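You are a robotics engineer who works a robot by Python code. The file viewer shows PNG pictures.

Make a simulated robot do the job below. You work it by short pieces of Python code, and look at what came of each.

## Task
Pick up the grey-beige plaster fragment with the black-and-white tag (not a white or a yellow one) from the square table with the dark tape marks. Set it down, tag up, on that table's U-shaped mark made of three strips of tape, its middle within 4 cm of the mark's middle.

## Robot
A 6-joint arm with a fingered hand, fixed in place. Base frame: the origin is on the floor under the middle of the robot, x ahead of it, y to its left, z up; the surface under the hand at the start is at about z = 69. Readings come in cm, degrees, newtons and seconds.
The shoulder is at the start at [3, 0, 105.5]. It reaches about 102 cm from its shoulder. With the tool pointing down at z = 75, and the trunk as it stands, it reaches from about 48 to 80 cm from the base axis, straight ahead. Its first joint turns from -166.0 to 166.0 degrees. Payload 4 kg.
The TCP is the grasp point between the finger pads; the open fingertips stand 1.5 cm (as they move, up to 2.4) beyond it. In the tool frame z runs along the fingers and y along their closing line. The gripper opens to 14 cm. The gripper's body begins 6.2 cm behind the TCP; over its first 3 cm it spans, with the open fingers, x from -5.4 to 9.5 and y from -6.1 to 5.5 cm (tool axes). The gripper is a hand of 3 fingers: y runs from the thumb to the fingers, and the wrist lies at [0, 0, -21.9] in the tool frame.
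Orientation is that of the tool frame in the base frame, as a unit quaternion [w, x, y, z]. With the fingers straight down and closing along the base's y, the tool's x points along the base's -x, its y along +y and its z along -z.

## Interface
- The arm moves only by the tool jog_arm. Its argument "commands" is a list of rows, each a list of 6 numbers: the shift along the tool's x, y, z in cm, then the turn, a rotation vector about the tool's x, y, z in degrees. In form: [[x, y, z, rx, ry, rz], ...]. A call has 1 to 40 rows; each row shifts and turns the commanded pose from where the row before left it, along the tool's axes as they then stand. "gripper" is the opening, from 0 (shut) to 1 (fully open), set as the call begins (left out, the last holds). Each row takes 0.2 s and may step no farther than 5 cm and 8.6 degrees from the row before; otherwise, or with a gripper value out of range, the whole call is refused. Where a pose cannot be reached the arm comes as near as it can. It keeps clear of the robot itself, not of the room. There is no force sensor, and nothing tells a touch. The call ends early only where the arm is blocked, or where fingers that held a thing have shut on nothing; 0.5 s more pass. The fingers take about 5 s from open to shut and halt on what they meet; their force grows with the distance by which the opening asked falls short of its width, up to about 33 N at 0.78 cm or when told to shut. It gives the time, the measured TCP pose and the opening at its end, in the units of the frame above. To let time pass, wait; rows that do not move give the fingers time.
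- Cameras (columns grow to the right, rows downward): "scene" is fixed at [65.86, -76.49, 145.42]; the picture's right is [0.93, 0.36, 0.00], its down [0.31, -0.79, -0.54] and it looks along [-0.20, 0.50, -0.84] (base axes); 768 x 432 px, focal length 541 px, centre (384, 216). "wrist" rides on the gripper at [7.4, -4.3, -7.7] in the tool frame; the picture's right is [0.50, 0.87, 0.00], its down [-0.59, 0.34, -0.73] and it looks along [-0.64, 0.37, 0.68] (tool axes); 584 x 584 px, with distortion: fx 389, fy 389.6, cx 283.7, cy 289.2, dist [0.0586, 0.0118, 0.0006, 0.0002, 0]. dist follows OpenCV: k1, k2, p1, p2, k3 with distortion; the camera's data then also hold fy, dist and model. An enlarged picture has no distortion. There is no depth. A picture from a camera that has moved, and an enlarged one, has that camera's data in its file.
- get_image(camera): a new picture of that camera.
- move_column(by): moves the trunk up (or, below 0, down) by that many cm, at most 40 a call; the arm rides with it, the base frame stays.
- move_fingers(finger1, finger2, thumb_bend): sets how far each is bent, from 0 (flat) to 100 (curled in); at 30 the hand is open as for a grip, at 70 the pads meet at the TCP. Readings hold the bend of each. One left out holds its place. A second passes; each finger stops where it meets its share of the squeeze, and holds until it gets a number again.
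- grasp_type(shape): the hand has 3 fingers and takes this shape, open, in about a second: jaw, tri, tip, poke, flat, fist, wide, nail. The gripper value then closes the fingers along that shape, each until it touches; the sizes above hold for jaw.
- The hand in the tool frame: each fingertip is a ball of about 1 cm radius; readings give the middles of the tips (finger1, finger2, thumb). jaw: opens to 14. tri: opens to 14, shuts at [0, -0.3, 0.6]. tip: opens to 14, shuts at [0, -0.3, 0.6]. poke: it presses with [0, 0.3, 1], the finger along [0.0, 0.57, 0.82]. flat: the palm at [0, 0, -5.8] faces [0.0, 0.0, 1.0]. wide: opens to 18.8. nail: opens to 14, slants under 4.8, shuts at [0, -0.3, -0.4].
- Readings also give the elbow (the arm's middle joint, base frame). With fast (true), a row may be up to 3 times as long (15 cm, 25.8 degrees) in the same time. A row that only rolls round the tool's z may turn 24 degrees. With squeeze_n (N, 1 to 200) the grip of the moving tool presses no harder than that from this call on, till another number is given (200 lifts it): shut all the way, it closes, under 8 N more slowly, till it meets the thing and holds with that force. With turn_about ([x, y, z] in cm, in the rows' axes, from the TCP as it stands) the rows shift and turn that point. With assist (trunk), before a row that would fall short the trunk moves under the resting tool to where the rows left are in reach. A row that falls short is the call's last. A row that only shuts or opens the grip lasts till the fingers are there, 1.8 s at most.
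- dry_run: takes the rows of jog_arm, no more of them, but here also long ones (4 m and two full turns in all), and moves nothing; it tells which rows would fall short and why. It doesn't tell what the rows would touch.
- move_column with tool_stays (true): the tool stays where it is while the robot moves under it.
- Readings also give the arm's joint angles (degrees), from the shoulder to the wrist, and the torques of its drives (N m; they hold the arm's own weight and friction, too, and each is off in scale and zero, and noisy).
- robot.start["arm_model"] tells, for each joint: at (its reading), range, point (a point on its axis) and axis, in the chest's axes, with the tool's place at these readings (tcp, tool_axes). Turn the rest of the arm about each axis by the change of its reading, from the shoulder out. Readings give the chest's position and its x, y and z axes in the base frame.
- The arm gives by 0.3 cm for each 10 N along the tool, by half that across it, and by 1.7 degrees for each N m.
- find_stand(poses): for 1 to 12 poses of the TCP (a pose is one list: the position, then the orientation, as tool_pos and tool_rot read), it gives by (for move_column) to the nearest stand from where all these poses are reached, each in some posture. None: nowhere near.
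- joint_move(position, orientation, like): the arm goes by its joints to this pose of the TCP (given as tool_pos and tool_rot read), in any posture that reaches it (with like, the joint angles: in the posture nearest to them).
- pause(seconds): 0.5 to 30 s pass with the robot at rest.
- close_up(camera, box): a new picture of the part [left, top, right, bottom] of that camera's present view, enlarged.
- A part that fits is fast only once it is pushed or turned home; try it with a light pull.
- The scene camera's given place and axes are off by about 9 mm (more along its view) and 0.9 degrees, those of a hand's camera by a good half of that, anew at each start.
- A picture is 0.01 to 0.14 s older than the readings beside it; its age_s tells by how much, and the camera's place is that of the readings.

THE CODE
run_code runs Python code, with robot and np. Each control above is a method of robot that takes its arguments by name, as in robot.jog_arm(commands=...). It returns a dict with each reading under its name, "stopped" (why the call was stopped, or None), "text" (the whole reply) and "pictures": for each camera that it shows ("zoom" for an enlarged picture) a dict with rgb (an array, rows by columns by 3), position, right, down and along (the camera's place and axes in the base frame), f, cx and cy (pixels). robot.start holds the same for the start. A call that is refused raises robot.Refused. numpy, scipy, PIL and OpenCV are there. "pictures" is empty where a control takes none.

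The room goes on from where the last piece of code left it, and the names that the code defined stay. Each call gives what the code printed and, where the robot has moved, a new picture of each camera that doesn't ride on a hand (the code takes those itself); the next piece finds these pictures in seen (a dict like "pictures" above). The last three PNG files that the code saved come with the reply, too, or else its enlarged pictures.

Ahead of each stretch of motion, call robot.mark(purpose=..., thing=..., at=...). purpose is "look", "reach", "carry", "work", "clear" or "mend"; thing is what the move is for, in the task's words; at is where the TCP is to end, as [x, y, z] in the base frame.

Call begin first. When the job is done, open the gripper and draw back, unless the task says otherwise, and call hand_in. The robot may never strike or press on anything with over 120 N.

Request:
begin()

```text
The code runs in /workdir/runs/start0.
clock: 0.0
tool_pos: [36.77, -23.45, 90.76]
tool_rot: [0.0, 0.0, 1.0, -0.001]
finger_gap: 14.01
shape: jaw
bend: [30.0, 30.0, 30.0]
fingertips: [[7.03, 3.94, 0.59], [-6.97, 3.94, 0.61], [0.08, -7.98, 0.6]]
joint angles: [34.8, 18.5, 0.0, 144.4, 0.0, 90.0, -124.8]
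joint torques: [-0.51, -8.81, 0.5, -10.75, -0.01, -0.03, -0.04]
elbow: [12.59, -6.62, 139.75]
trunk travel left (down, up): [-5.4, 53.6]
chest position: [0.14, -0.04, 105.4]
chest axes: [[1.0, 0.0002, -0.0002], [-0.0002, 1.0, 0.0], [0.0002, 0.0, 1.0]]
at 0 s; pictures: scene
```

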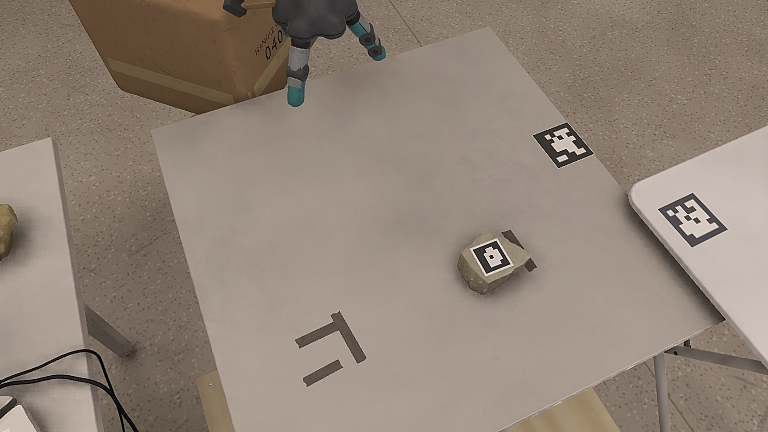

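```python
from PIL import Image
print({k:v for k,v in robot.start.items() if k not in ('pictures','text')})
for k,p in robot.start['pictures'].items():
    print(k,{a:b for a,b in p.items() if a!='rgb'})
z1=robot.close_up(camera='scene',box=[440,215,560,305])
z2=robot.close_up(camera='scene',box=[270,300,390,400])
w=robot.get_image(camera='wrist')
for n,r in (('z1',z1),('z2',z2),('w0',w)):
    for k,p in r['pictures'].items():
        print(n,k,p['rgb'].shape,{a:b for a,b in p.items() if a!='rgb'})
        Image.fromarray(p['rgb']).save(n+'.png')
```

```text
{'stopped': None, 'clock': 0.0, 'tool_pos': [36.77, -23.45, 90.76], 'tool_rot': [0.0, 0.0, 1.0, -0.001], 'finger_gap': 14.01, 'shape': 'jaw', 'bend': [30.0, 30.0, 30.0], 'fingertips': [[7.03, 3.94, 0.59], [-6.97, 3.94, 0.61], [0.08, -7.98, 0.6]], 'joint angles': [34.8, 18.5, 0.0, 144.4, 0.0, 90.0, -124.8], 'joint torques': [-0.51, -8.81, 0.5, -10.75, -0.01, -0.03, -0.04], 'elbow': [12.59, -6.62, 139.75], 'trunk travel left (down, up)': [-5.4, 53.6], 'chest position': [0.14, -0.04, 105.4], 'chest axes': [[1.0, 0.0002, -0.0002], [-0.0002, 1.0, 0.0], [0.0002, 0.0, 1.0]], 'arm_model': {'at': [34.76, 18.49, 0.0, 144.43, -0.01, 90.0, -124.77], 'range': [[-164.0, 164.0], [-52.0, 84.0], [0.0, 0.0], [28.0, 167.0], [-164.0, 164.0], [-115.0, 115.0], [-172.0, 172.0]], 'point': [[2.99, 0.0, -16.54], [2.98, 0.0, 0.03], [5.83, -1.97, 10.38], [12.46, -6.58, 34.55], [28.53, -17.72, 7.22], [36.74, -23.42, 7.22], [36.74, -23.42, 0.72]], 'axis': [[0.0002, 0.0, -1.0], [0.0, 0.0, 0.0], [0.0, 0.0, 0.0], [0.0, 0.0, 0.0], [0.8216, -0.5701, 0.0001], [0.5701, 0.8216, 0.0], [0.0001, -0.0001, -1.0]], 'slides': [False, False, False, False, False, False, False], 'tcp': [36.75, -23.42, -14.68], 'tool_axes': [[-1.0, -0.0002, -0.0001], [-0.0002, 1.0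, -0.0001], [0.0001, -0.0001, -1.0]]}}
scene {'position': array([ 65.86, -76.49, 145.42]), 'right': array([0.9316, 0.3635, 0.    ]), 'down': array([ 0.3067, -0.7859, -0.537 ]), 'along': array([-0.1952,  0.5002, -0.8436]), 'f': 541.1, 'cx': 384.0, 'cy': 216.0, 'age_s': 0.023}
wrist {'position': array([ 29.37, -27.66,  98.46]), 'right': array([-4.998e-01,  8.661e-01, -8.000e-04]), 'down': array([0.5876, 0.3397, 0.7345]), 'along': array([ 0.6364,  0.3667, -0.6786]), 'f': 389.0, 'cx': 283.7, 'cy': 289.2, 'fy': 389.6, 'dist': array([0.0586, 0.0118, 0.0006, 0.0002, 0.    ]), 'model': 'radial', 'age_s': 0.023}
z1 zoom (432, 768, 3) {'position': array([ 65.86, -76.49, 145.42]), 'right': array([0.9316, 0.3635, 0.    ]), 'down': array([ 0.3067, -0.7859, -0.537 ]), 'along': array([-0.1952,  0.5002, -0.8436]), 'f': 2597.3, 'cx': -172.8, 'cy': 4.8, 'age_s': 0.023}
z2 zoom (432, 768, 3) {'position': array([ 65.86, -76.49, 145.42]), 'right': array([0.9316, 0.3635, 0.    ]), 'down': array([ 0.3067, -0.7859, -0.537 ]), 'along': array([-0.1952,  0.5002, -0.8436]), 'f': 2337.6, 'cx': 617.3, 'cy': -362.9, 'age_s': 0.023}
w0 wrist (584, 584, 3) {'position': array([ 29.37, -27.66,  98.46]), 'right': array([-4.998e-01,  8.661e-01, -8.000e-04]), 'down': array([0.5876, 0.3397, 0.7345]), 'along': array([ 0.6364,  0.3667, -0.6786]), 'f': 389.0, 'cx': 283.7, 'cy': 289.2, 'fy': 389.6, 'dist': array([0.0586, 0.0118, 0.0006, 0.0002, 0.    ]), 'model': 'radial', 'age_s': 0.023}
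at 0 s; pictures: z1.png, z2.png, w0.png
```

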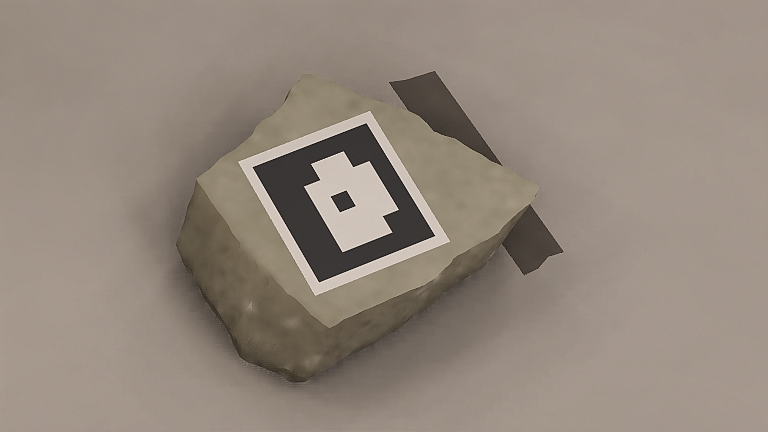

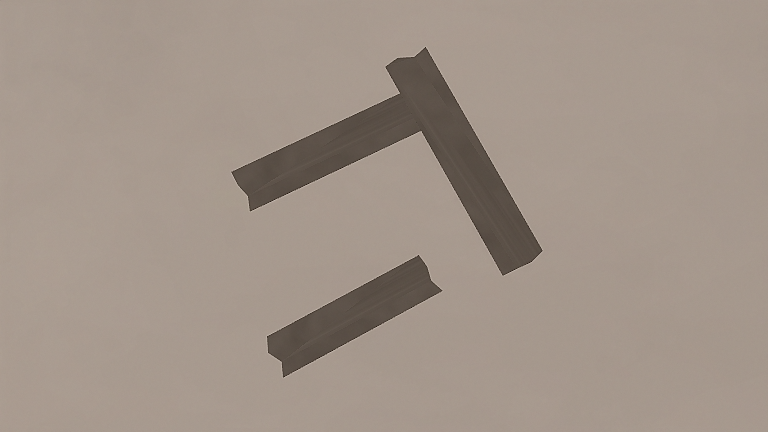

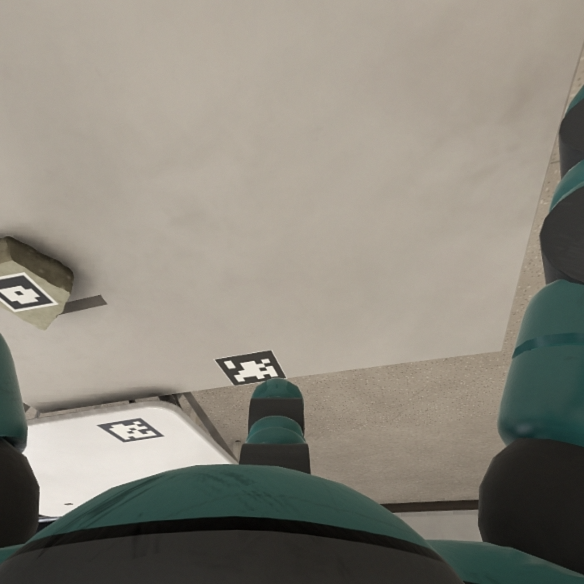

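```python
z3=robot.close_up(camera='wrist',box=[0,225,120,345])
z4=robot.close_up(camera='wrist',box=[200,320,300,420])
z5=robot.close_up(camera='scene',box=[515,110,615,180])
for n,r in (('z3',z3),('z4',z4),('z5',z5)):
    for k,p in r['pictures'].items():
        print(n,k,p['rgb'].shape,{a:b for a,b in p.items() if a!='rgb'})
        Image.fromarray(p['rgb']).save(n+'.png')
```

```text
z3 zoom (584, 584, 3) {'position': array([ 29.37, -27.66,  98.46]), 'right': array([-4.998e-01,  8.661e-01, -8.000e-04]), 'down': array([0.5876, 0.3397, 0.7345]), 'along': array([ 0.6364,  0.3667, -0.6786]), 'f': 1918.5, 'cx': 1368.8, 'cy': 312.5, 'age_s': 0.023}
z4 zoom (584, 584, 3) {'position': array([ 29.37, -27.66,  98.46]), 'right': array([-4.998e-01,  8.661e-01, -8.000e-04]), 'down': array([0.5876, 0.3397, 0.7345]), 'along': array([ 0.6364,  0.3667, -0.6786]), 'f': 2276.9, 'cx': 488.4, 'cy': -177.1, 'age_s': 0.023}
z5 zoom (432, 768, 3) {'position': array([ 65.86, -76.49, 145.42]), 'right': array([0.9316, 0.3635, 0.    ]), 'down': array([ 0.3067, -0.7859, -0.537 ]), 'along': array([-0.1952,  0.5002, -0.8436]), 'f': 3339.4, 'cx': -733.0, 'cy': 654.2, 'age_s': 0.023}
at 0 s; pictures: z3.png, z4.png, z5.png
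```

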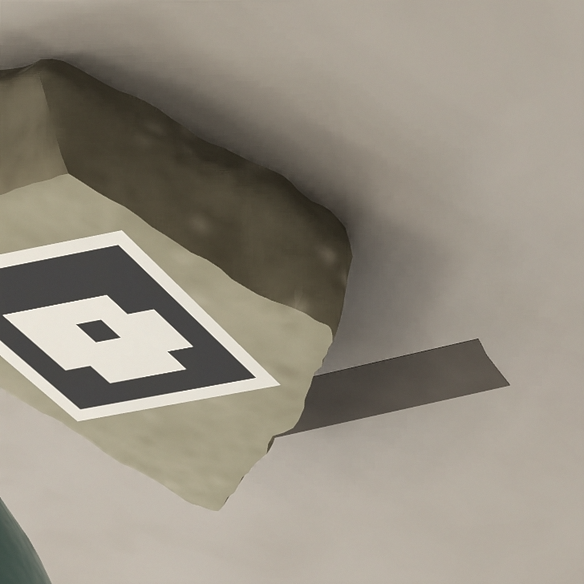

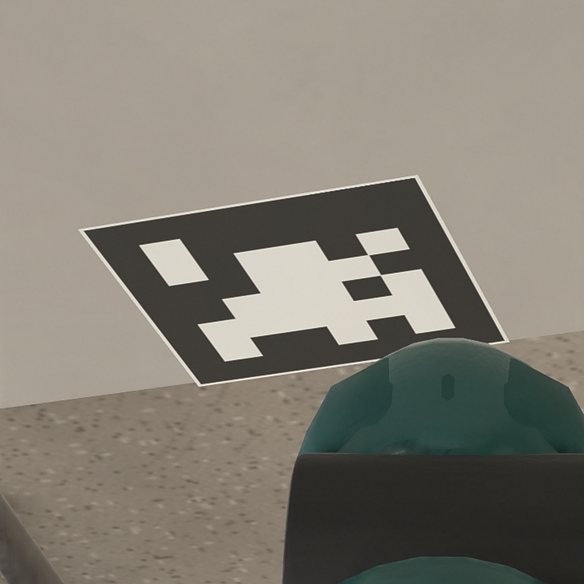

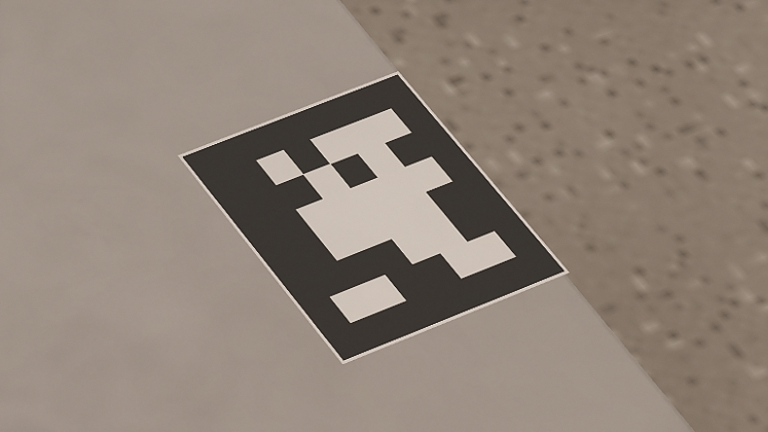

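```python
np.set_printoptions(precision=2,suppress=True)
def P(r): return list(r['pictures'].values())[0]
def ray(p,uv):
    d=np.array(p['right'])*(uv[0]-p['cx'])/p['f']+np.array(p['down'])*(uv[1]-p['cy'])/p.get('fy',p['f'])+np.array(p['along'])
    return np.array(p['position']),d/np.linalg.norm(d)
def onz(p,uv,z):
    o,d=ray(p,uv); return o+d*(z-o[2])/d[2]
def tri(*obs):
    A=np.zeros((3,3));b=np.zeros(3);rs=[ray(*o) for o in obs]
    for o,d in rs:
        M=np.eye(3)-np.outer(d,d);A+=M;b+=M@o
    x=np.linalg.solve(A,b)
    return x,[round(float(np.linalg.norm(np.cross(x-o,d))),2) for o,d in rs]
Z1,Z2,Z3,Z4,Z5=[P(r) for r in (z1,z2,z3,z4,z5)]
print('table tag')
for a,b in [((179,156),(418,175)),((398,71),(509,342)),((569,272),(199,387)),((344,364),(79,230))]:
    print(tri((Z5,a),(Z4,b)), onz(Z5,a,69), onz(Z4,b,69))
print('tape')
for a,b in [((389,82),(479,339)),((435,71),(510,385))]:
    print(tri((Z1,a),(Z3,b)), onz(Z1,a,69), onz(Z3,b,69))
print('frag tag')
for a,b in [((239,162),(123,231)),((371,111),(280,385)),((450,241),(79,421))]:
    print(tri((Z1,a),(Z3,b)))
print('frag top')
for a,b in [((197,179),(67,174)),((305,74),(332,330)),((540,187),(219,510))]:
    print(tri((Z1,a),(Z3,b)))
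print('U')
for a in [(232,172),(250,211),(386,66),(426,47),(542,251),(503,275),(419,255),(442,291),(267,337),(283,377)]:
    print(onz(Z2,a,69))
```

```text
table tag
(array([67.06, -7.21, 70.43]), [0.82, 0.82]) [67.21 -4.75 69.  ] [68.1 -7.2 69. ]
(array([72.42, -1.66, 70.4 ]), [0.89, 0.89]) [72.66  1.03 69.  ] [73.51 -1.61 69.  ]
(array([78.43, -7.32, 70.28]), [0.84, 0.84]) [78.85 -4.98 69.  ] [79.54 -7.44 69.  ]
(array([ 73.07, -12.85,  70.3 ]), [0.77, 0.77]) [ 73.4  -10.73  69.  ] [ 74.13 -13.03  69.  ]
tape
(array([ 66.97, -28.52,  70.25]), [0.56, 0.56]) [ 67.23 -27.11  69.  ] [ 68.01 -29.    69.  ]
(array([ 68.31, -27.57,  70.23]), [0.59, 0.59]) [ 68.59 -26.1   69.  ] [ 69.33 -28.03  69.  ]
frag tag
(array([ 63.25, -34.87,  73.15]), [0.46, 0.46])
(array([ 66.66, -31.64,  73.15]), [0.55, 0.55])
(array([ 70.16, -35.18,  73.03]), [0.52, 0.52])
frag top
(array([ 62.19, -35.89,  73.11]), [0.45, 0.45])
(array([ 64.32, -31.01,  73.13]), [0.51, 0.51])
(array([ 72.35, -32.26,  72.89]), [0.57, 0.57])
U
[ 43.83 -55.9   69.  ]
[ 45.   -56.89  69.  ]
[ 47.11 -50.53  69.  ]
[ 48.12 -49.38  69.  ]
[ 54.63 -54.6   69.  ]
[ 53.74 -55.81  69.  ]
[ 50.88 -56.2   69.  ]
[ 52.08 -57.03  69.  ]
[ 47.37 -60.48  69.  ]
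[ 48.42 -61.45  69.  ]
at 0 s; pictures: none, as the robot has not moved
```

```python
from scipy.spatial.transform import Rotation as Rot
import cv2
def Rq(q): return Rot.from_quat([q[1],q[2],q[3],q[0]]).as_matrix()
def proj(p,X):
    d=np.array(X)-p['position']; z=d@p['along']
    return np.array([p['cx']+p['f']*(d@p['right'])/z,p['cy']+p.get('fy',p['f'])*(d@p['down'])/z])
s=robot.start
R0=Rq(s['tool_rot']);p0=np.array(s['tool_pos'])
tips=[p0+R0@np.array(t) for t in s['fingertips']]
z6=robot.close_up(camera='scene',box=[210,0,410,120]);Z6=P(z6)
im=Z6['rgb'].copy()
for t in tips:
    uv=proj(Z6,t);print(t,uv, Z6['f']/((t-Z6['position'])@Z6['along']))
    cv2.circle(im,tuple(int(round(x)) for x in uv),2,(255,0,0),-1)
Image.fromarray(im).resize((1536,864),Image.LANCZOS).save('z6.png')
```

```text
[ 29.74 -19.51  90.16] [343.68 156.83] 23.707822539444056
[ 43.74 -19.51  90.14] [652.97 241.15] 24.518249022029885
[ 36.69 -31.43  90.18] [369.38 395.16] 26.030157205061222
at 0 s; pictures: z6.png
```

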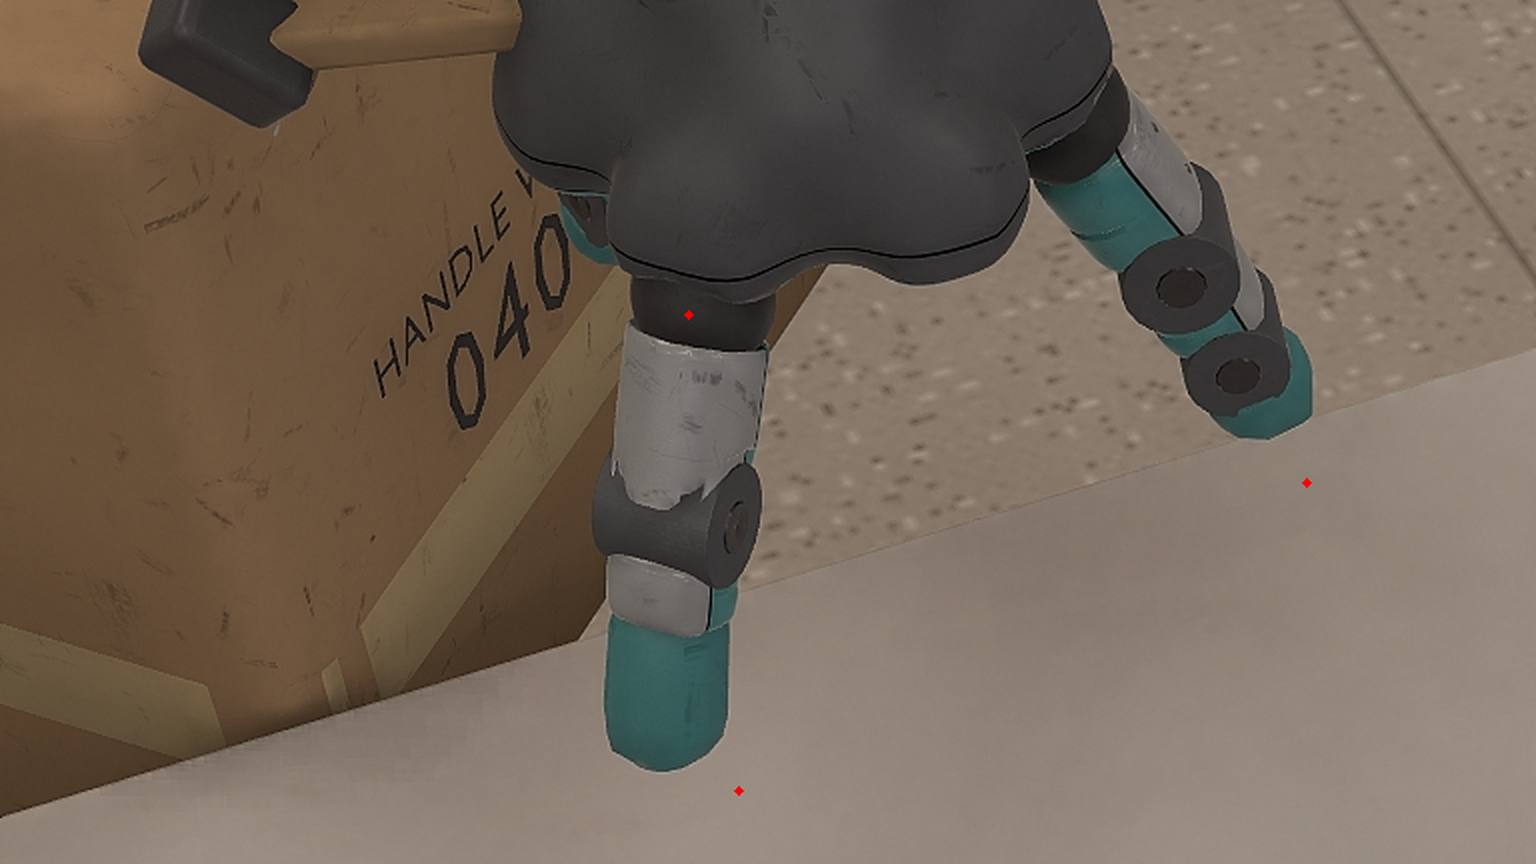

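```python
from scipy.optimize import least_squares
def corr(p,x):
    B=np.array([p['right'],p['down'],p['along']]).T
    B2=B@Rot.from_rotvec(np.radians(x[3:6])).as_matrix()
    q=dict(p);q['position']=np.array(p['position'])+B@x[:3];q['right'],q['down'],q['along']=B2.T
    return q
# points: name -> (plane, [(cam, pic, uv)])
pts={}
for i,(a,b) in enumerate([((179,156),(418,175)),((398,71),(509,342)),((569,272),(199,387)),((344,364),(79,230))]):
    pts['tt%d'%i]=('table',[('s',Z5,a),('w',Z4,b)])
for i,(a,b) in enumerate([((389,82),(479,339)),((435,71),(510,385))]):
    pts['tp%d'%i]=('table',[('s',Z1,a),('w',Z3,b)])
for i,(a,b) in enumerate([((239,162),(123,231)),((371,111),(280,385)),((450,241),(79,421))]):
    pts['ft%d'%i]=('top',[('s',Z1,a),('w',Z3,b)])
known=[(tips[2],Z6,(665/2,716/2),0.25),(tips[1],Z6,(1260/2,388/2),0.25),(tips[0],Z6,(610/2,215/2),0.4)]
def solve(pts,known):
    names=list(pts)
    X0=[tri(*[(p,uv) for c,p,uv in pts[n][1]])[0] for n in names]
    def res(v):
        xs,xw,zt,zf=v[:6],v[6:12],v[12],v[13]
        r=list(xs/np.array([.6,.6,.9,.6,.6,.6]))+list(xw/np.array([.35,.35,.5,.35,.35,.35]))+[(zt-69)/1.0]
        for i,n in enumerate(names):
            X=v[14+3*i:17+3*i]
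            if pts[n][0]=='table': r.append((X[2]-zt)/0.05)
            if pts[n][0]=='top': r.append((X[2]-zf)/0.2)
            for c,p,uv in pts[n][1]:
                q=corr(p,xs if c=='s' else xw)
                r+=list((proj(q,X)-uv)/p['f']/0.001)
        for X,p,uv,sg in known:
            q=corr(p,xs); d=np.linalg.norm(X-q['position'])
            r+=list((proj(q,X)-uv)/p['f']*d/sg)
        return np.array(r)
    v0=np.concatenate([np.zeros(12),[69,73]]+X0)
    so=least_squares(res,v0)
    v=so.x; cov=np.linalg.inv(so.jac.T@so.jac); sd=np.sqrt(np.diag(cov))
    print('scene',v[:6],'wrist',v[6:12],'z',v[12:14],sd[12:14],'cost',so.cost)
    for i,n in enumerate(names): print(n,v[14+3*i:17+3*i],sd[14+3*i:17+3*i])
    return v
v=solve(pts,known)
xs,xw,zt,zf=v[:6],v[6:12],v[12],v[13]
C1=corr(Z1,xs);C2=corr(Z2,xs);C3=corr(Z3,xw)
print('top outline')
for a in [(197,179),(245,137),(283,104),(305,74),(360,95),(410,113),(440,135),(500,165),(540,187),(528,208),(470,251),(420,288),(330,328),(290,296),(240,242)]:
    print(a,onz(C1,a,zf))
print('bottom')
for a in [(177,245),(200,295),(240,358),(300,381),(350,360),(430,308),(490,260)]:
    print(a,onz(C1,a,zt+.3))
for a in [(45,60),(130,92),(230,150),(320,202),(350,240)]:
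    print(a,onz(C3,a,zt+.3))
print('U')
U=np.array([onz(C2,a,zt) for a in [(232,172),(250,211),(386,66),(426,47),(542,251),(503,275),(419,255),(442,291),(267,337),(283,377)]]);print(U)
```

```text
scene [ 0.33  0.54  0.9  -0.66  0.46  0.24] wrist [ 0.05  0.29  0.56 -0.13  0.04 -0.05] z [68.93 71.99] [0.47 0.46] cost 4.797221339765312
tt0 [68.64 -6.78 68.93] [0.39 0.5  0.47]
tt1 [74.04 -1.19 68.93] [0.45 0.57 0.48]
tt2 [80.07 -7.02 68.94] [0.5  0.53 0.48]
tt3 [ 74.68 -12.61  68.93] [0.44 0.46 0.48]
tp0 [ 68.52 -28.58  68.94] [0.37 0.34 0.47]
tp1 [ 69.85 -27.61  68.94] [0.38 0.35 0.47]
ft0 [ 64.71 -35.06  71.99] [0.34 0.31 0.44]
ft1 [ 68.14 -31.79  71.99] [0.36 0.33 0.45]
ft2 [ 71.61 -35.39  71.98] [0.4  0.34 0.46]
top outline
(197, 179) [ 63.65 -36.12  71.99]
(245, 137) [ 64.64 -34.13  71.99]
(283, 104) [ 65.44 -32.52  71.99]
(305, 74) [ 65.81 -31.19  71.99]
(360, 95) [ 67.67 -31.31  71.99]
(410, 113) [ 69.33 -31.38  71.99]
(440, 135) [ 70.42 -31.83  71.99]
(500, 165) [ 72.46 -32.21  71.99]
(540, 187) [ 73.81 -32.53  71.99]
(528, 208) [ 73.62 -33.39  71.99]
(470, 251) [ 72.28 -35.51  71.99]
(420, 288) [ 71.14 -37.3   71.99]
(330, 328) [ 68.9  -39.6   71.99]
(290, 296) [ 67.47 -39.    71.99]
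(240, 242) [ 65.53 -37.77  71.99]
bottom
(177, 245) [ 63.64 -37.13  69.23]
(200, 295) [ 64.83 -38.57  69.23]
(240, 358) [ 66.63 -40.22  69.23]
(300, 381) [ 68.6  -40.3   69.23]
(350, 360) [ 69.88 -39.04  69.23]
(430, 308) [ 71.79 -36.39  69.23]
(490, 260) [ 73.19 -34.04  69.23]
(45, 60) [ 63.91 -37.61  69.23]
(130, 92) [ 63.99 -36.09  69.23]
(230, 150) [ 64.68 -34.18  69.23]
(320, 202) [ 65.34 -32.35  69.23]
(350, 240) [ 66.23 -31.62  69.23]
U
[[ 45.31 -56.63  68.93]
 [ 46.44 -57.62  68.93]
 [ 48.58 -51.4   68.93]
 [ 49.58 -50.28  68.93]
 [ 55.92 -55.42  68.93]
 [ 55.03 -56.6   68.93]
 [ 52.22 -56.97  68.93]
 [ 53.38 -57.79  68.93]
 [ 48.73 -61.15  68.93]
 [ 49.75 -62.11  68.93]]
at 0 s; pictures: none, as the robot has not moved
```

```python
Rdown=np.diag([-1.,1,-1])
def Ryaw(a): return Rot.from_euler('z',a,degrees=True).as_matrix()@Rdown
def quat(R):
    q=Rot.from_matrix(R).as_quat();return [q[3],q[0],q[1],q[2]]
def rows_from(p,R,poses):
    rows=[]
    for p2,R2 in poses:
        rows.append([float(x) for x in list(R.T@(np.array(p2)-p))+list(np.degrees(Rot.from_matrix(R.T@R2).as_rotvec()))]);p,R=np.array(p2),R2
    return rows
top=np.array([onz(C1,a,zf)[:2] for a in [(197,179),(245,137),(283,104),(305,74),(360,95),(410,113),(440,135),(500,165),(540,187),(528,208),(470,251),(420,288),(330,328),(290,296),(240,242)]])
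M=cv2.moments(top.astype(np.float32));cen=np.array([M['m10'],M['m01']])/M['m00'];print('centroid',cen,M['m00'])
Rg=Ryaw(-52)
poses=[([68.3,-35,80],Rg),([68.3,-35,71.6],Rg),([68.3,-35,78],Rg),([50.5,-56.2,78],Rg),([50.5,-56.2,71.6],Rg),([50.5,-56.2,85],Rg)]
print(robot.dry_run(commands=rows_from(p0,R0,poses))['text'])
print(robot.find_stand(poses=[list(p)+quat(R) for p,R in poses])['text'])
```

```text
centroid [ 68.53 -34.94] 53.3543111420513
every row is in reach
fingertips at the last pose, as now bent (base frame): [[49.3, -48.2, 84.3], [58.0, -59.2, 84.3], [44.2, -61.1, 84.3]]
by: 0.0
at 0 s; pictures: scene
```

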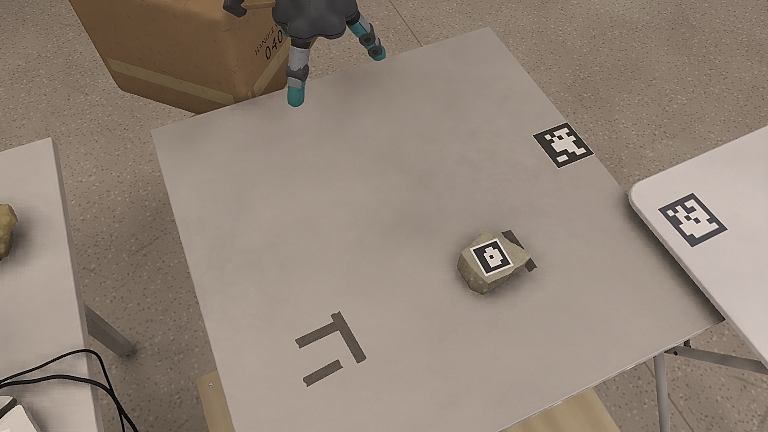

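```python
from scipy.spatial.transform import Slerp
def bez(ctrl,t):
    c=[np.array(x,float) for x in ctrl]
    while len(c)>1: c=[(1-t)*a+t*b for a,b in zip(c,c[1:])]
    return c[0]
def path(ctrl,Ra,Rb,n):
    ts=np.linspace(0,1,400);X=np.array([bez(ctrl,t) for t in ts])
    L=np.r_[0,np.cumsum(np.linalg.norm(np.diff(X,axis=0),axis=1))];L/=L[-1]
    sl=Slerp([0,1],Rot.from_matrix([Ra,Rb]));out=[]
    for i in range(1,n+1):
        u=0.5-0.5*np.cos(np.pi*i/n)
        out.append((bez(ctrl,np.interp(u,L,ts)),sl(min(u,1)).as_matrix()))
    return out
pre=np.array([68.4,-35.0,79.0])
rows=rows_from(p0,R0,path([p0,[64,-33.4,86],pre],R0,Rg,16))
print(np.abs(np.array(rows)).max(0),np.linalg.norm(np.array(rows)[:,:3],axis=1).max())
d=robot.dry_run(commands=rows);print(d['text'])
assert 'every row is in reach' in d['text']
robot.mark(purpose='reach',thing='grey-beige plaster fragment with the black-and-white tag',at=[68.4,-35.0,71.7])
r=robot.jog_arm(commands=rows,gripper=0.88);print(r['text'])
cp,cR=pre.copy(),Rg.copy()
W1=P(robot.get_image(camera='wrist'));Image.fromarray(W1['rgb']).save('w1.png')
print({a:b for a,b in W1.items() if a!='rgb'})
```

```text
[3.43 0.85 1.27 0.01 0.01 5.07] 3.5384010428277914
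every row is in reach
fingertips at the last pose, as now bent (base frame): [[67.2, -27.0, 78.4], [75.9, -38.0, 78.4], [62.1, -39.9, 78.4]]
clock: 3.8
tool_pos: [68.33, -34.87, 78.87]
tool_rot: [-0.003, 0.436, 0.9, 0.001]
finger_gap: 12.35
shape: jaw
bend: [35.0, 35.0, 34.0]
fingertips: [[6.21, 3.6, 0.4], [-6.12, 3.6, 0.49], [-0.04, -7.18, 0.53]]
joint angles: [28.2, 71.9, 0.0, 118.3, 0.2, 90.3, -66.4]
joint torques: [-0.1, -19.67, 0.43, -14.5, 0.0, -0.04, -0.06]
elbow: [33.35, -16.1, 116.75]
joints allow a turn about the tool's z of: [230.0, -100.0]
trunk travel left (down, up): [-5.4, 53.6]
chest position: [0.15, -0.05, 105.4]
chest axes: [[1.0, 0.0, -0.0003], [0.0, 1.0, 0.0001], [0.0003, -0.0001, 1.0]]
{'position': array([ 60.53, -31.82,  86.63]), 'right': array([0.37, 0.93, 0.  ]), 'down': array([ 0.63, -0.25,  0.73]), 'along': array([ 0.68, -0.27, -0.68]), 'f': 389.0, 'cx': 283.7, 'cy': 289.2, 'fy': 389.6, 'dist': array([0.06, 0.01, 0.  , 0.  , 0.  ]), 'model': 'radial', 'age_s': 0.038}
at 4 s; pictures: scene, w1.png
```

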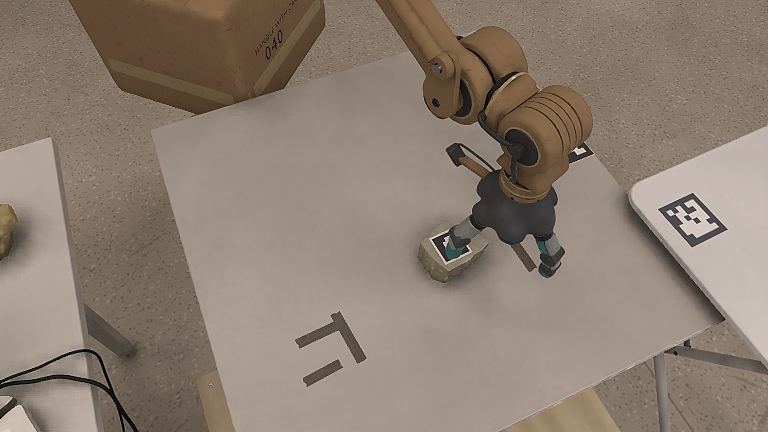

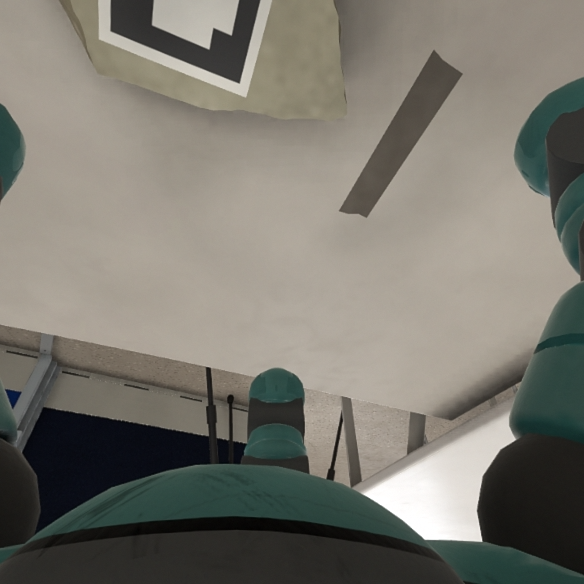

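```python
Z7=P(robot.close_up(camera='scene',box=[405,200,575,296]))
Z8=P(robot.close_up(camera='wrist',box=[50,0,480,430]))
for n,p in (('z7',Z7),('z8',Z8)):
    print(n,p['rgb'].shape,{a:b for a,b in p.items() if a!='rgb'})
    im=Image.fromarray(p['rgb']);im.resize((im.width*2,im.height*2),Image.LANCZOS).save(n+'.png')
```

```text
z7 (432, 768, 3) {'position': array([ 65.86, -76.49, 145.42]), 'right': array([0.93, 0.36, 0.  ]), 'down': array([ 0.31, -0.79, -0.54]), 'along': array([-0.2 ,  0.5 , -0.84]), 'f': 2435.0, 'cx': -93.0, 'cy': 72.0, 'age_s': 0.038}
z8 (584, 584, 3) {'position': array([ 60.53, -31.83,  86.63]), 'right': array([0.37, 0.93, 0.  ]), 'down': array([ 0.63, -0.25,  0.73]), 'along': array([ 0.68, -0.27, -0.68]), 'f': 539.2, 'cx': 316.5, 'cy': 389.2, 'age_s': 0.038}
at 4 s; pictures: z7.png, z8.png
```

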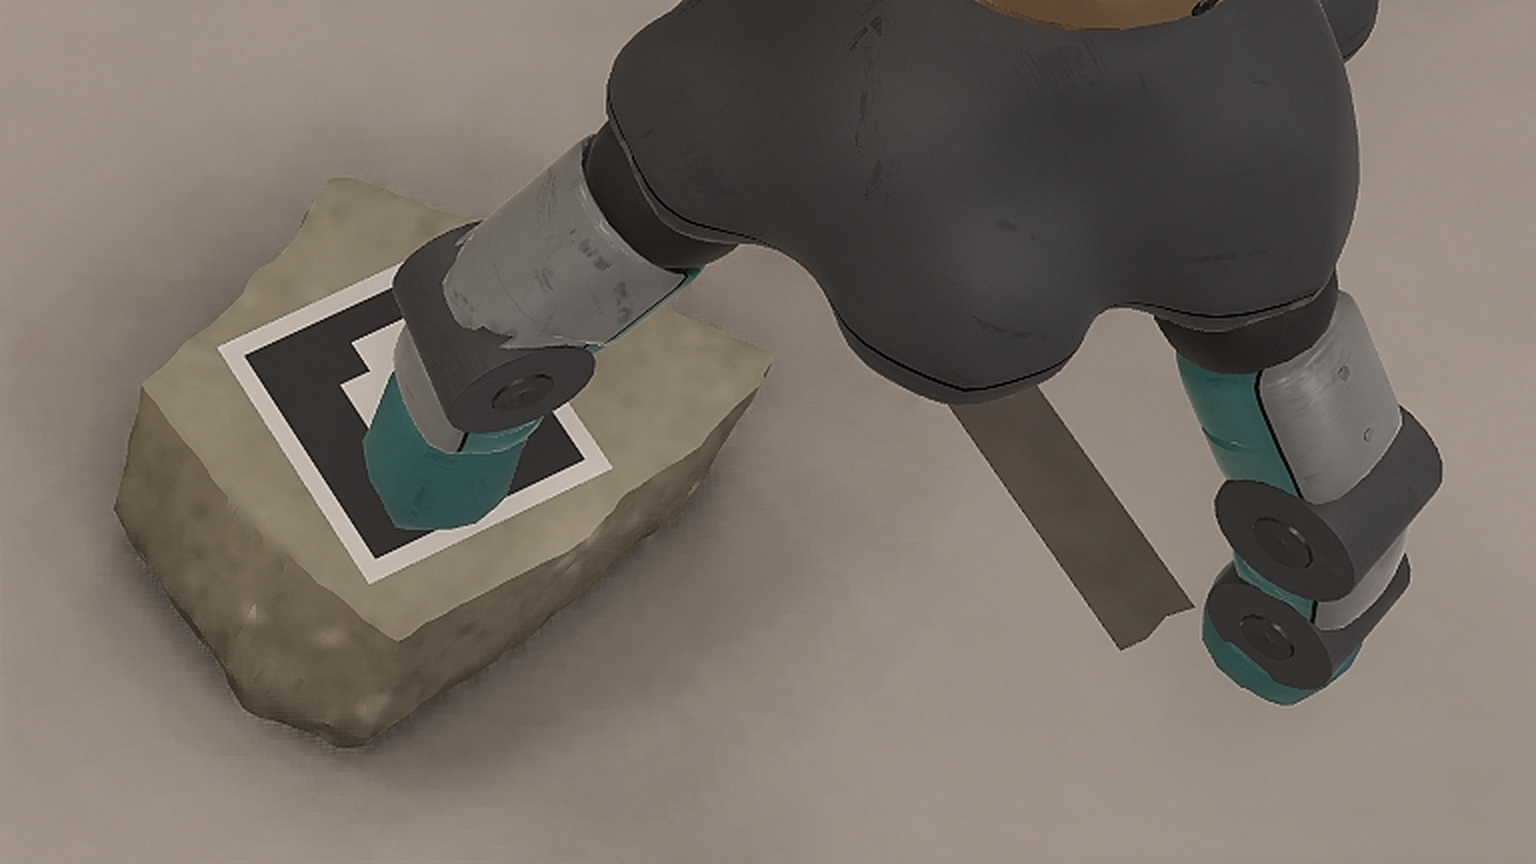

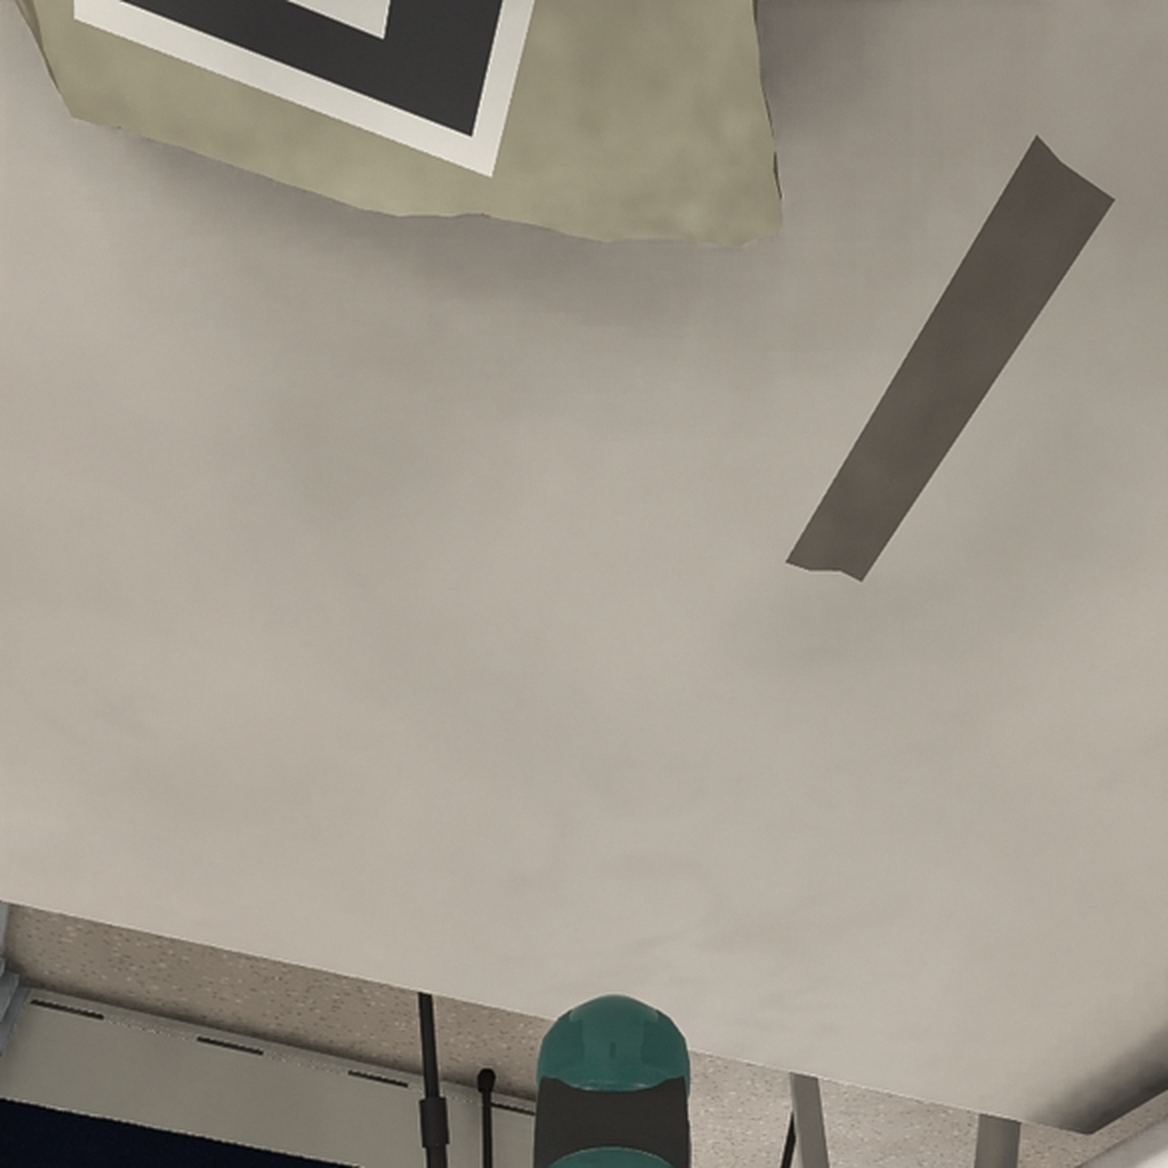

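```python
h=lambda a,b:(a/2,b/2)
pts['tp0'][1].append(('w',Z8,h(1037,136)));pts['tp1'][1].append(('w',Z8,h(1115,200)))
pts['tp2']=('table',[('s',Z1,(525,275)),('w',Z8,h(786,562))])
pts['tp3']=('table',[('s',Z1,(564,252)),('w',Z8,h(862,581))])
pts['n2']=('top',[('s',Z7,h(613,467)),('w',Z8,h(492,177))])
pts['n3']=('top',[('s',Z7,h(370,584)),('w',Z8,h(75,18))])
R1=Rq(r['tool_rot']);p1=np.array(r['tool_pos']);t1=[p1+R1@np.array(t) for t in r['fingertips']]
known2=known+[(t1[2],Z7,h(440,470),0.3)]
v=solve(pts,known2)
xs,xw,zt,zf=v[:6],v[6:12],v[12],v[13]
C1=corr(Z1,xs);C2=corr(Z2,xs);C7=corr(Z7,xs);C8=corr(Z8,xw)
old=np.array([onz(C1,a,zf)[:2] for a in [(239,162),(450,241),(315,296),(197,179),(330,328),(540,187)]])
new=np.array([onz(C7,h(*a),zf)[:2] for a in [(218,349),(613,467),(370,584),(142,385),(400,641),(773,357)]])
a,b=old-old.mean(0),new-new.mean(0)
th=np.arctan2((a[:,0]*b[:,1]-a[:,1]*b[:,0]).sum(),(a*b).sum());Q=np.array([[np.cos(th),-np.sin(th)],[np.sin(th),np.cos(th)]])
T=lambda X:(np.array(X)-old.mean(0))@Q.T+new.mean(0)
print('turn',np.degrees(th),'shift',new.mean(0)-old.mean(0),'res',np.abs(T(old)-new).max())
top=T([onz(C1,a,zf)[:2] for a in [(197,179),(245,137),(283,104),(305,74),(360,95),(410,113),(440,135),(500,165),(540,187),(528,208),(470,251),(420,288),(330,328),(290,296),(240,242)]])
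M=cv2.moments(top.astype(np.float32));cen=np.array([M['m10'],M['m01']])/M['m00'];print('centroid',cen)
bot=np.array([onz(C7,h(*a),zt+.3)[:2] for a in [(114,510),(140,560),(190,625),(245,710),(350,747),(420,710),(520,640),(620,555),(690,495)]])
U=np.array([onz(C2,a,zt) for a in [(232,172),(250,211),(386,66),(426,47),(542,251),(503,275),(419,255),(442,291),(267,337),(283,377)]]);print(U)
im=np.full((800,800,3),255,np.uint8)
f=lambda X:tuple(int(x) for x in (400+(X[0]-cen[0])*45,400-(X[1]-cen[1])*45))
cv2.polylines(im,[np.array([f(x) for x in top])],True,(0,0,0),2)
cv2.polylines(im,[np.array([f(x) for x in bot])],False,(120,120,120),2)
yaw=-52+np.degrees(th);g=cen+[-0.15,-0.1]
cv2.circle(im,f(cen),4,(0,0,255),-1)
for t in r['fingertips']:
    X=g+(Ryaw(yaw)@np.array(t))[:2];cv2.circle(im,f(X),50,(255,0,0),2);cv2.line(im,f(X),f(g),(255,0,0),1)
Image.fromarray(im).save('plan.png')
```

```text
scene [ 0.36  0.31  1.83 -0.6   0.42  0.14] wrist [ 0.23  0.34  0.74 -0.08  0.07 -0.06] z [69.12 72.15] [0.38 0.37] cost 6.5426953862258825
tt0 [68.26 -6.75 69.11] [0.25 0.38 0.38]
tt1 [73.6  -1.21 69.12] [0.3  0.43 0.38]
tt2 [79.57 -6.97 69.12] [0.32 0.41 0.38]
tt3 [ 74.24 -12.51  69.12] [0.27 0.36 0.38]
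tp0 [ 68.17 -28.33  69.12] [0.19 0.25 0.38]
tp1 [ 69.48 -27.35  69.12] [0.21 0.26 0.38]
ft0 [ 64.42 -34.74  72.13] [0.18 0.2  0.36]
ft1 [ 67.8  -31.49  72.14] [0.2  0.23 0.37]
ft2 [ 71.25 -35.06  72.12] [0.22 0.22 0.38]
tp2 [ 73.99 -33.68  69.12] [0.24 0.23 0.38]
tp3 [ 74.98 -32.41  69.12] [0.25 0.24 0.38]
n2 [ 64.99 -35.14  72.18] [0.17 0.2  0.36]
n3 [ 61.86 -38.66  72.18] [0.14 0.18 0.35]
turn 4.487153289019041 shift [-6.19 -0.27] res 0.021556719371140787
centroid [ 61.9  -34.91]
[[ 45.27 -56.14  69.12]
 [ 46.39 -57.11  69.12]
 [ 48.49 -50.95  69.12]
 [ 49.48 -49.84  69.12]
 [ 55.76 -54.92  69.12]
 [ 54.88 -56.09  69.12]
 [ 52.1  -56.47  69.12]
 [ 53.26 -57.27  69.12]
 [ 48.67 -60.6   69.12]
 [ 49.67 -61.55  69.12]]
at 4 s; pictures: plan.png
```

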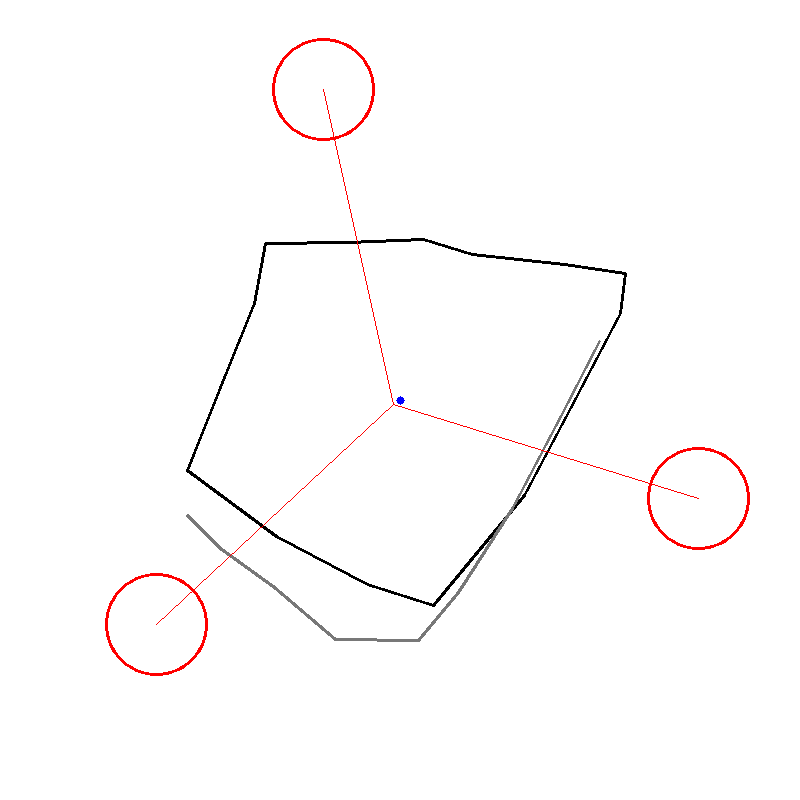

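```python
G=np.array([61.65,-35.35,71.5]);RG=Ryaw(-47.5)
ps=path([cp,[G[0],G[1],79],[G[0],G[1],78.5],G],cR,RG,11)
rows=rows_from(cp,cR,ps)
d=robot.dry_run(commands=rows);assert 'every row is in reach' in d['text'],d['text']
robot.mark(purpose='reach',thing='grey-beige plaster fragment with the black-and-white tag',at=G.tolist())
r=robot.jog_arm(commands=rows);print(r['text'])
cp,cR=G.copy(),RG.copy()
W2=P(robot.get_image(camera='wrist'));Image.fromarray(W2['rgb']).save('w2.png')
Z9=P(robot.close_up(camera='scene',box=[370,200,540,296]));Image.fromarray(Z9['rgb']).save('z9.png')
```

```text
clock: 6.4
tool_pos: [61.66, -35.23, 71.6]
tool_rot: [0.002, 0.406, 0.914, 0.0]
finger_gap: 12.35
shape: jaw
bend: [35.0, 35.0, 34.0]
fingertips: [[6.21, 3.6, 0.4], [-6.12, 3.6, 0.49], [-0.04, -7.18, 0.53]]
joint angles: [31.0, 71.5, 0.0, 134.7, 0.0, 89.9, -73.2]
joint torques: [-0.6, -18.6, 0.56, -12.69, -0.04, -0.04, -0.04]
elbow: [32.66, -17.56, 117.15]
joints allow a turn about the tool's z of: [240.0, -90.0]
trunk travel left (down, up): [-5.4, 53.6]
chest position: [0.16, -0.05, 105.4]
chest axes: [[1.0, 0.0, -0.0003], [0.0, 1.0, 0.0001], [0.0003, -0.0001, 1.0]]
at 6 s; pictures: scene, w2.png, z9.png
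```

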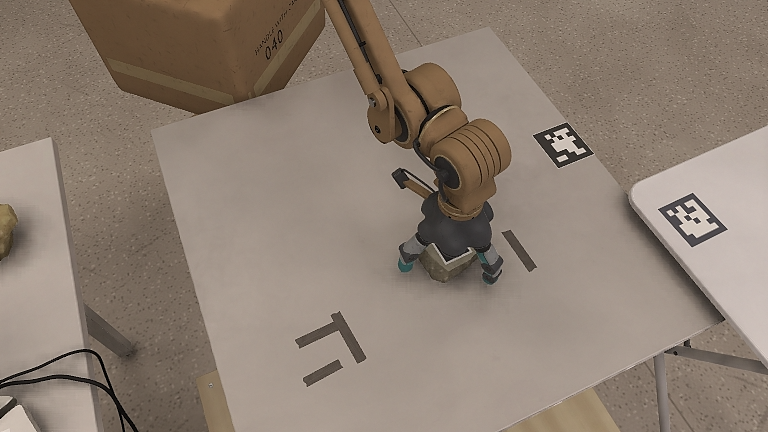

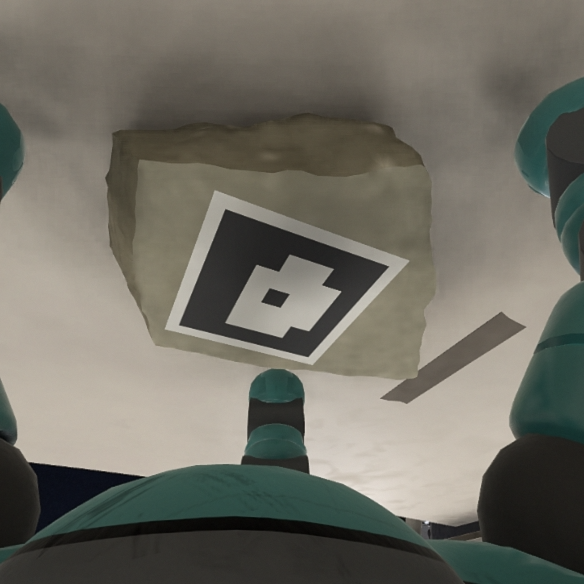

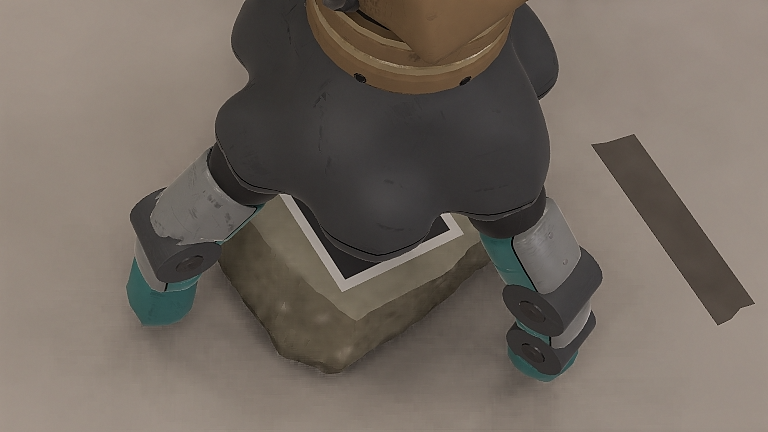

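```python
def und(p,uv):
    K=np.array([[p['f'],0,p['cx']],[0,p['fy'],p['cy']],[0,0,1]])
    return tuple(cv2.undistortPoints(np.array([[uv]],float),K,np.array(p['dist']),P=K)[0,0])
pts['n2'][1].append(('w',W2,und(W2,(312.5,364.5))));pts['n3'][1].append(('w',W2,und(W2,(165,328.5))))
pts['n0']=('top',[('s',Z7,h(218,349)),('w',W2,und(W2,(215.5,190.5)))])
pts['tp0'][1].append(('w',W2,und(W2,(501.5,312))));pts['tp1'][1].append(('w',W2,und(W2,(526,326.5))))
pts['tp2'][1].append(('w',W2,und(W2,(380.5,398.5))));pts['tp3'][1].append(('w',W2,und(W2,(407,403.5))))
v=solve(pts,known2)
```

```text
scene [ 0.55  0.21  1.61 -0.74  0.3   0.09] wrist [ 0.21  0.51  0.78  0.1  -0.05 -0.09] z [69.14 72.17] [0.25 0.26] cost 8.475887994344134
tt0 [68.3  -6.86 69.13] [0.18 0.14 0.25]
tt1 [73.61 -1.35 69.14] [0.2  0.16 0.26]
tt2 [79.59 -7.09 69.13] [0.2  0.15 0.26]
tt3 [ 74.28 -12.61  69.13] [0.18 0.13 0.26]
tp0 [ 68.26 -28.4   69.16] [0.13 0.09 0.25]
tp1 [ 69.58 -27.42  69.13] [0.13 0.09 0.25]
ft0 [ 64.52 -34.81  72.17] [0.13 0.08 0.25]
ft1 [ 67.9  -31.57  72.17] [0.14 0.09 0.26]
ft2 [ 71.35 -35.13  72.15] [0.14 0.09 0.26]
tp2 [ 74.07 -33.77  69.15] [0.12 0.09 0.25]
tp3 [ 75.07 -32.51  69.13] [0.12 0.1  0.25]
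n2 [ 65.08 -35.24  72.18] [0.11 0.09 0.25]
n3 [ 61.94 -38.79  72.18] [0.1  0.08 0.25]
n0 [ 58.2  -35.47  72.18] [0.12 0.09 0.24]
at 6 s; pictures: none, as the robot has not moved
```

```python
xs,xw,zt,zf=v[:6],v[6:12],v[12],v[13]
r=robot.jog_arm(commands=[[0]*6],gripper=0,squeeze_n=18);print(r['text'])
W3=P(robot.get_image(camera='wrist'));Image.fromarray(W3['rgb']).save('w3.png')
Z9=P(robot.close_up(camera='scene',box=[370,200,540,296]));Image.fromarray(Z9['rgb']).save('z9.png')
```

```text
clock: 9.1
tool_pos: [61.67, -35.26, 71.59]
tool_rot: [0.001, 0.406, 0.914, -0.001]
finger_gap: 7.58
shape: jaw
bend: [49.0, 52.0, 47.0]
fingertips: [[4.14, 2.36, 0.46], [-3.69, 2.16, 0.45], [0.07, -5.12, 0.52]]
joint angles: [31.0, 71.5, 0.0, 134.7, -0.1, 89.9, -73.2]
joint torques: [-1.08, -18.35, 0.46, -12.47, 0.08, 0.07, -0.06]
elbow: [32.66, -17.56, 117.15]
joints allow a turn about the tool's z of: [240.0, -90.0]
trunk travel left (down, up): [-5.4, 53.6]
chest position: [0.15, -0.05, 105.4]
chest axes: [[1.0, 0.0, -0.0003], [0.0, 1.0, 0.0001], [0.0003, -0.0001, 1.0]]
at 9 s; pictures: scene, w3.png, z9.png
```

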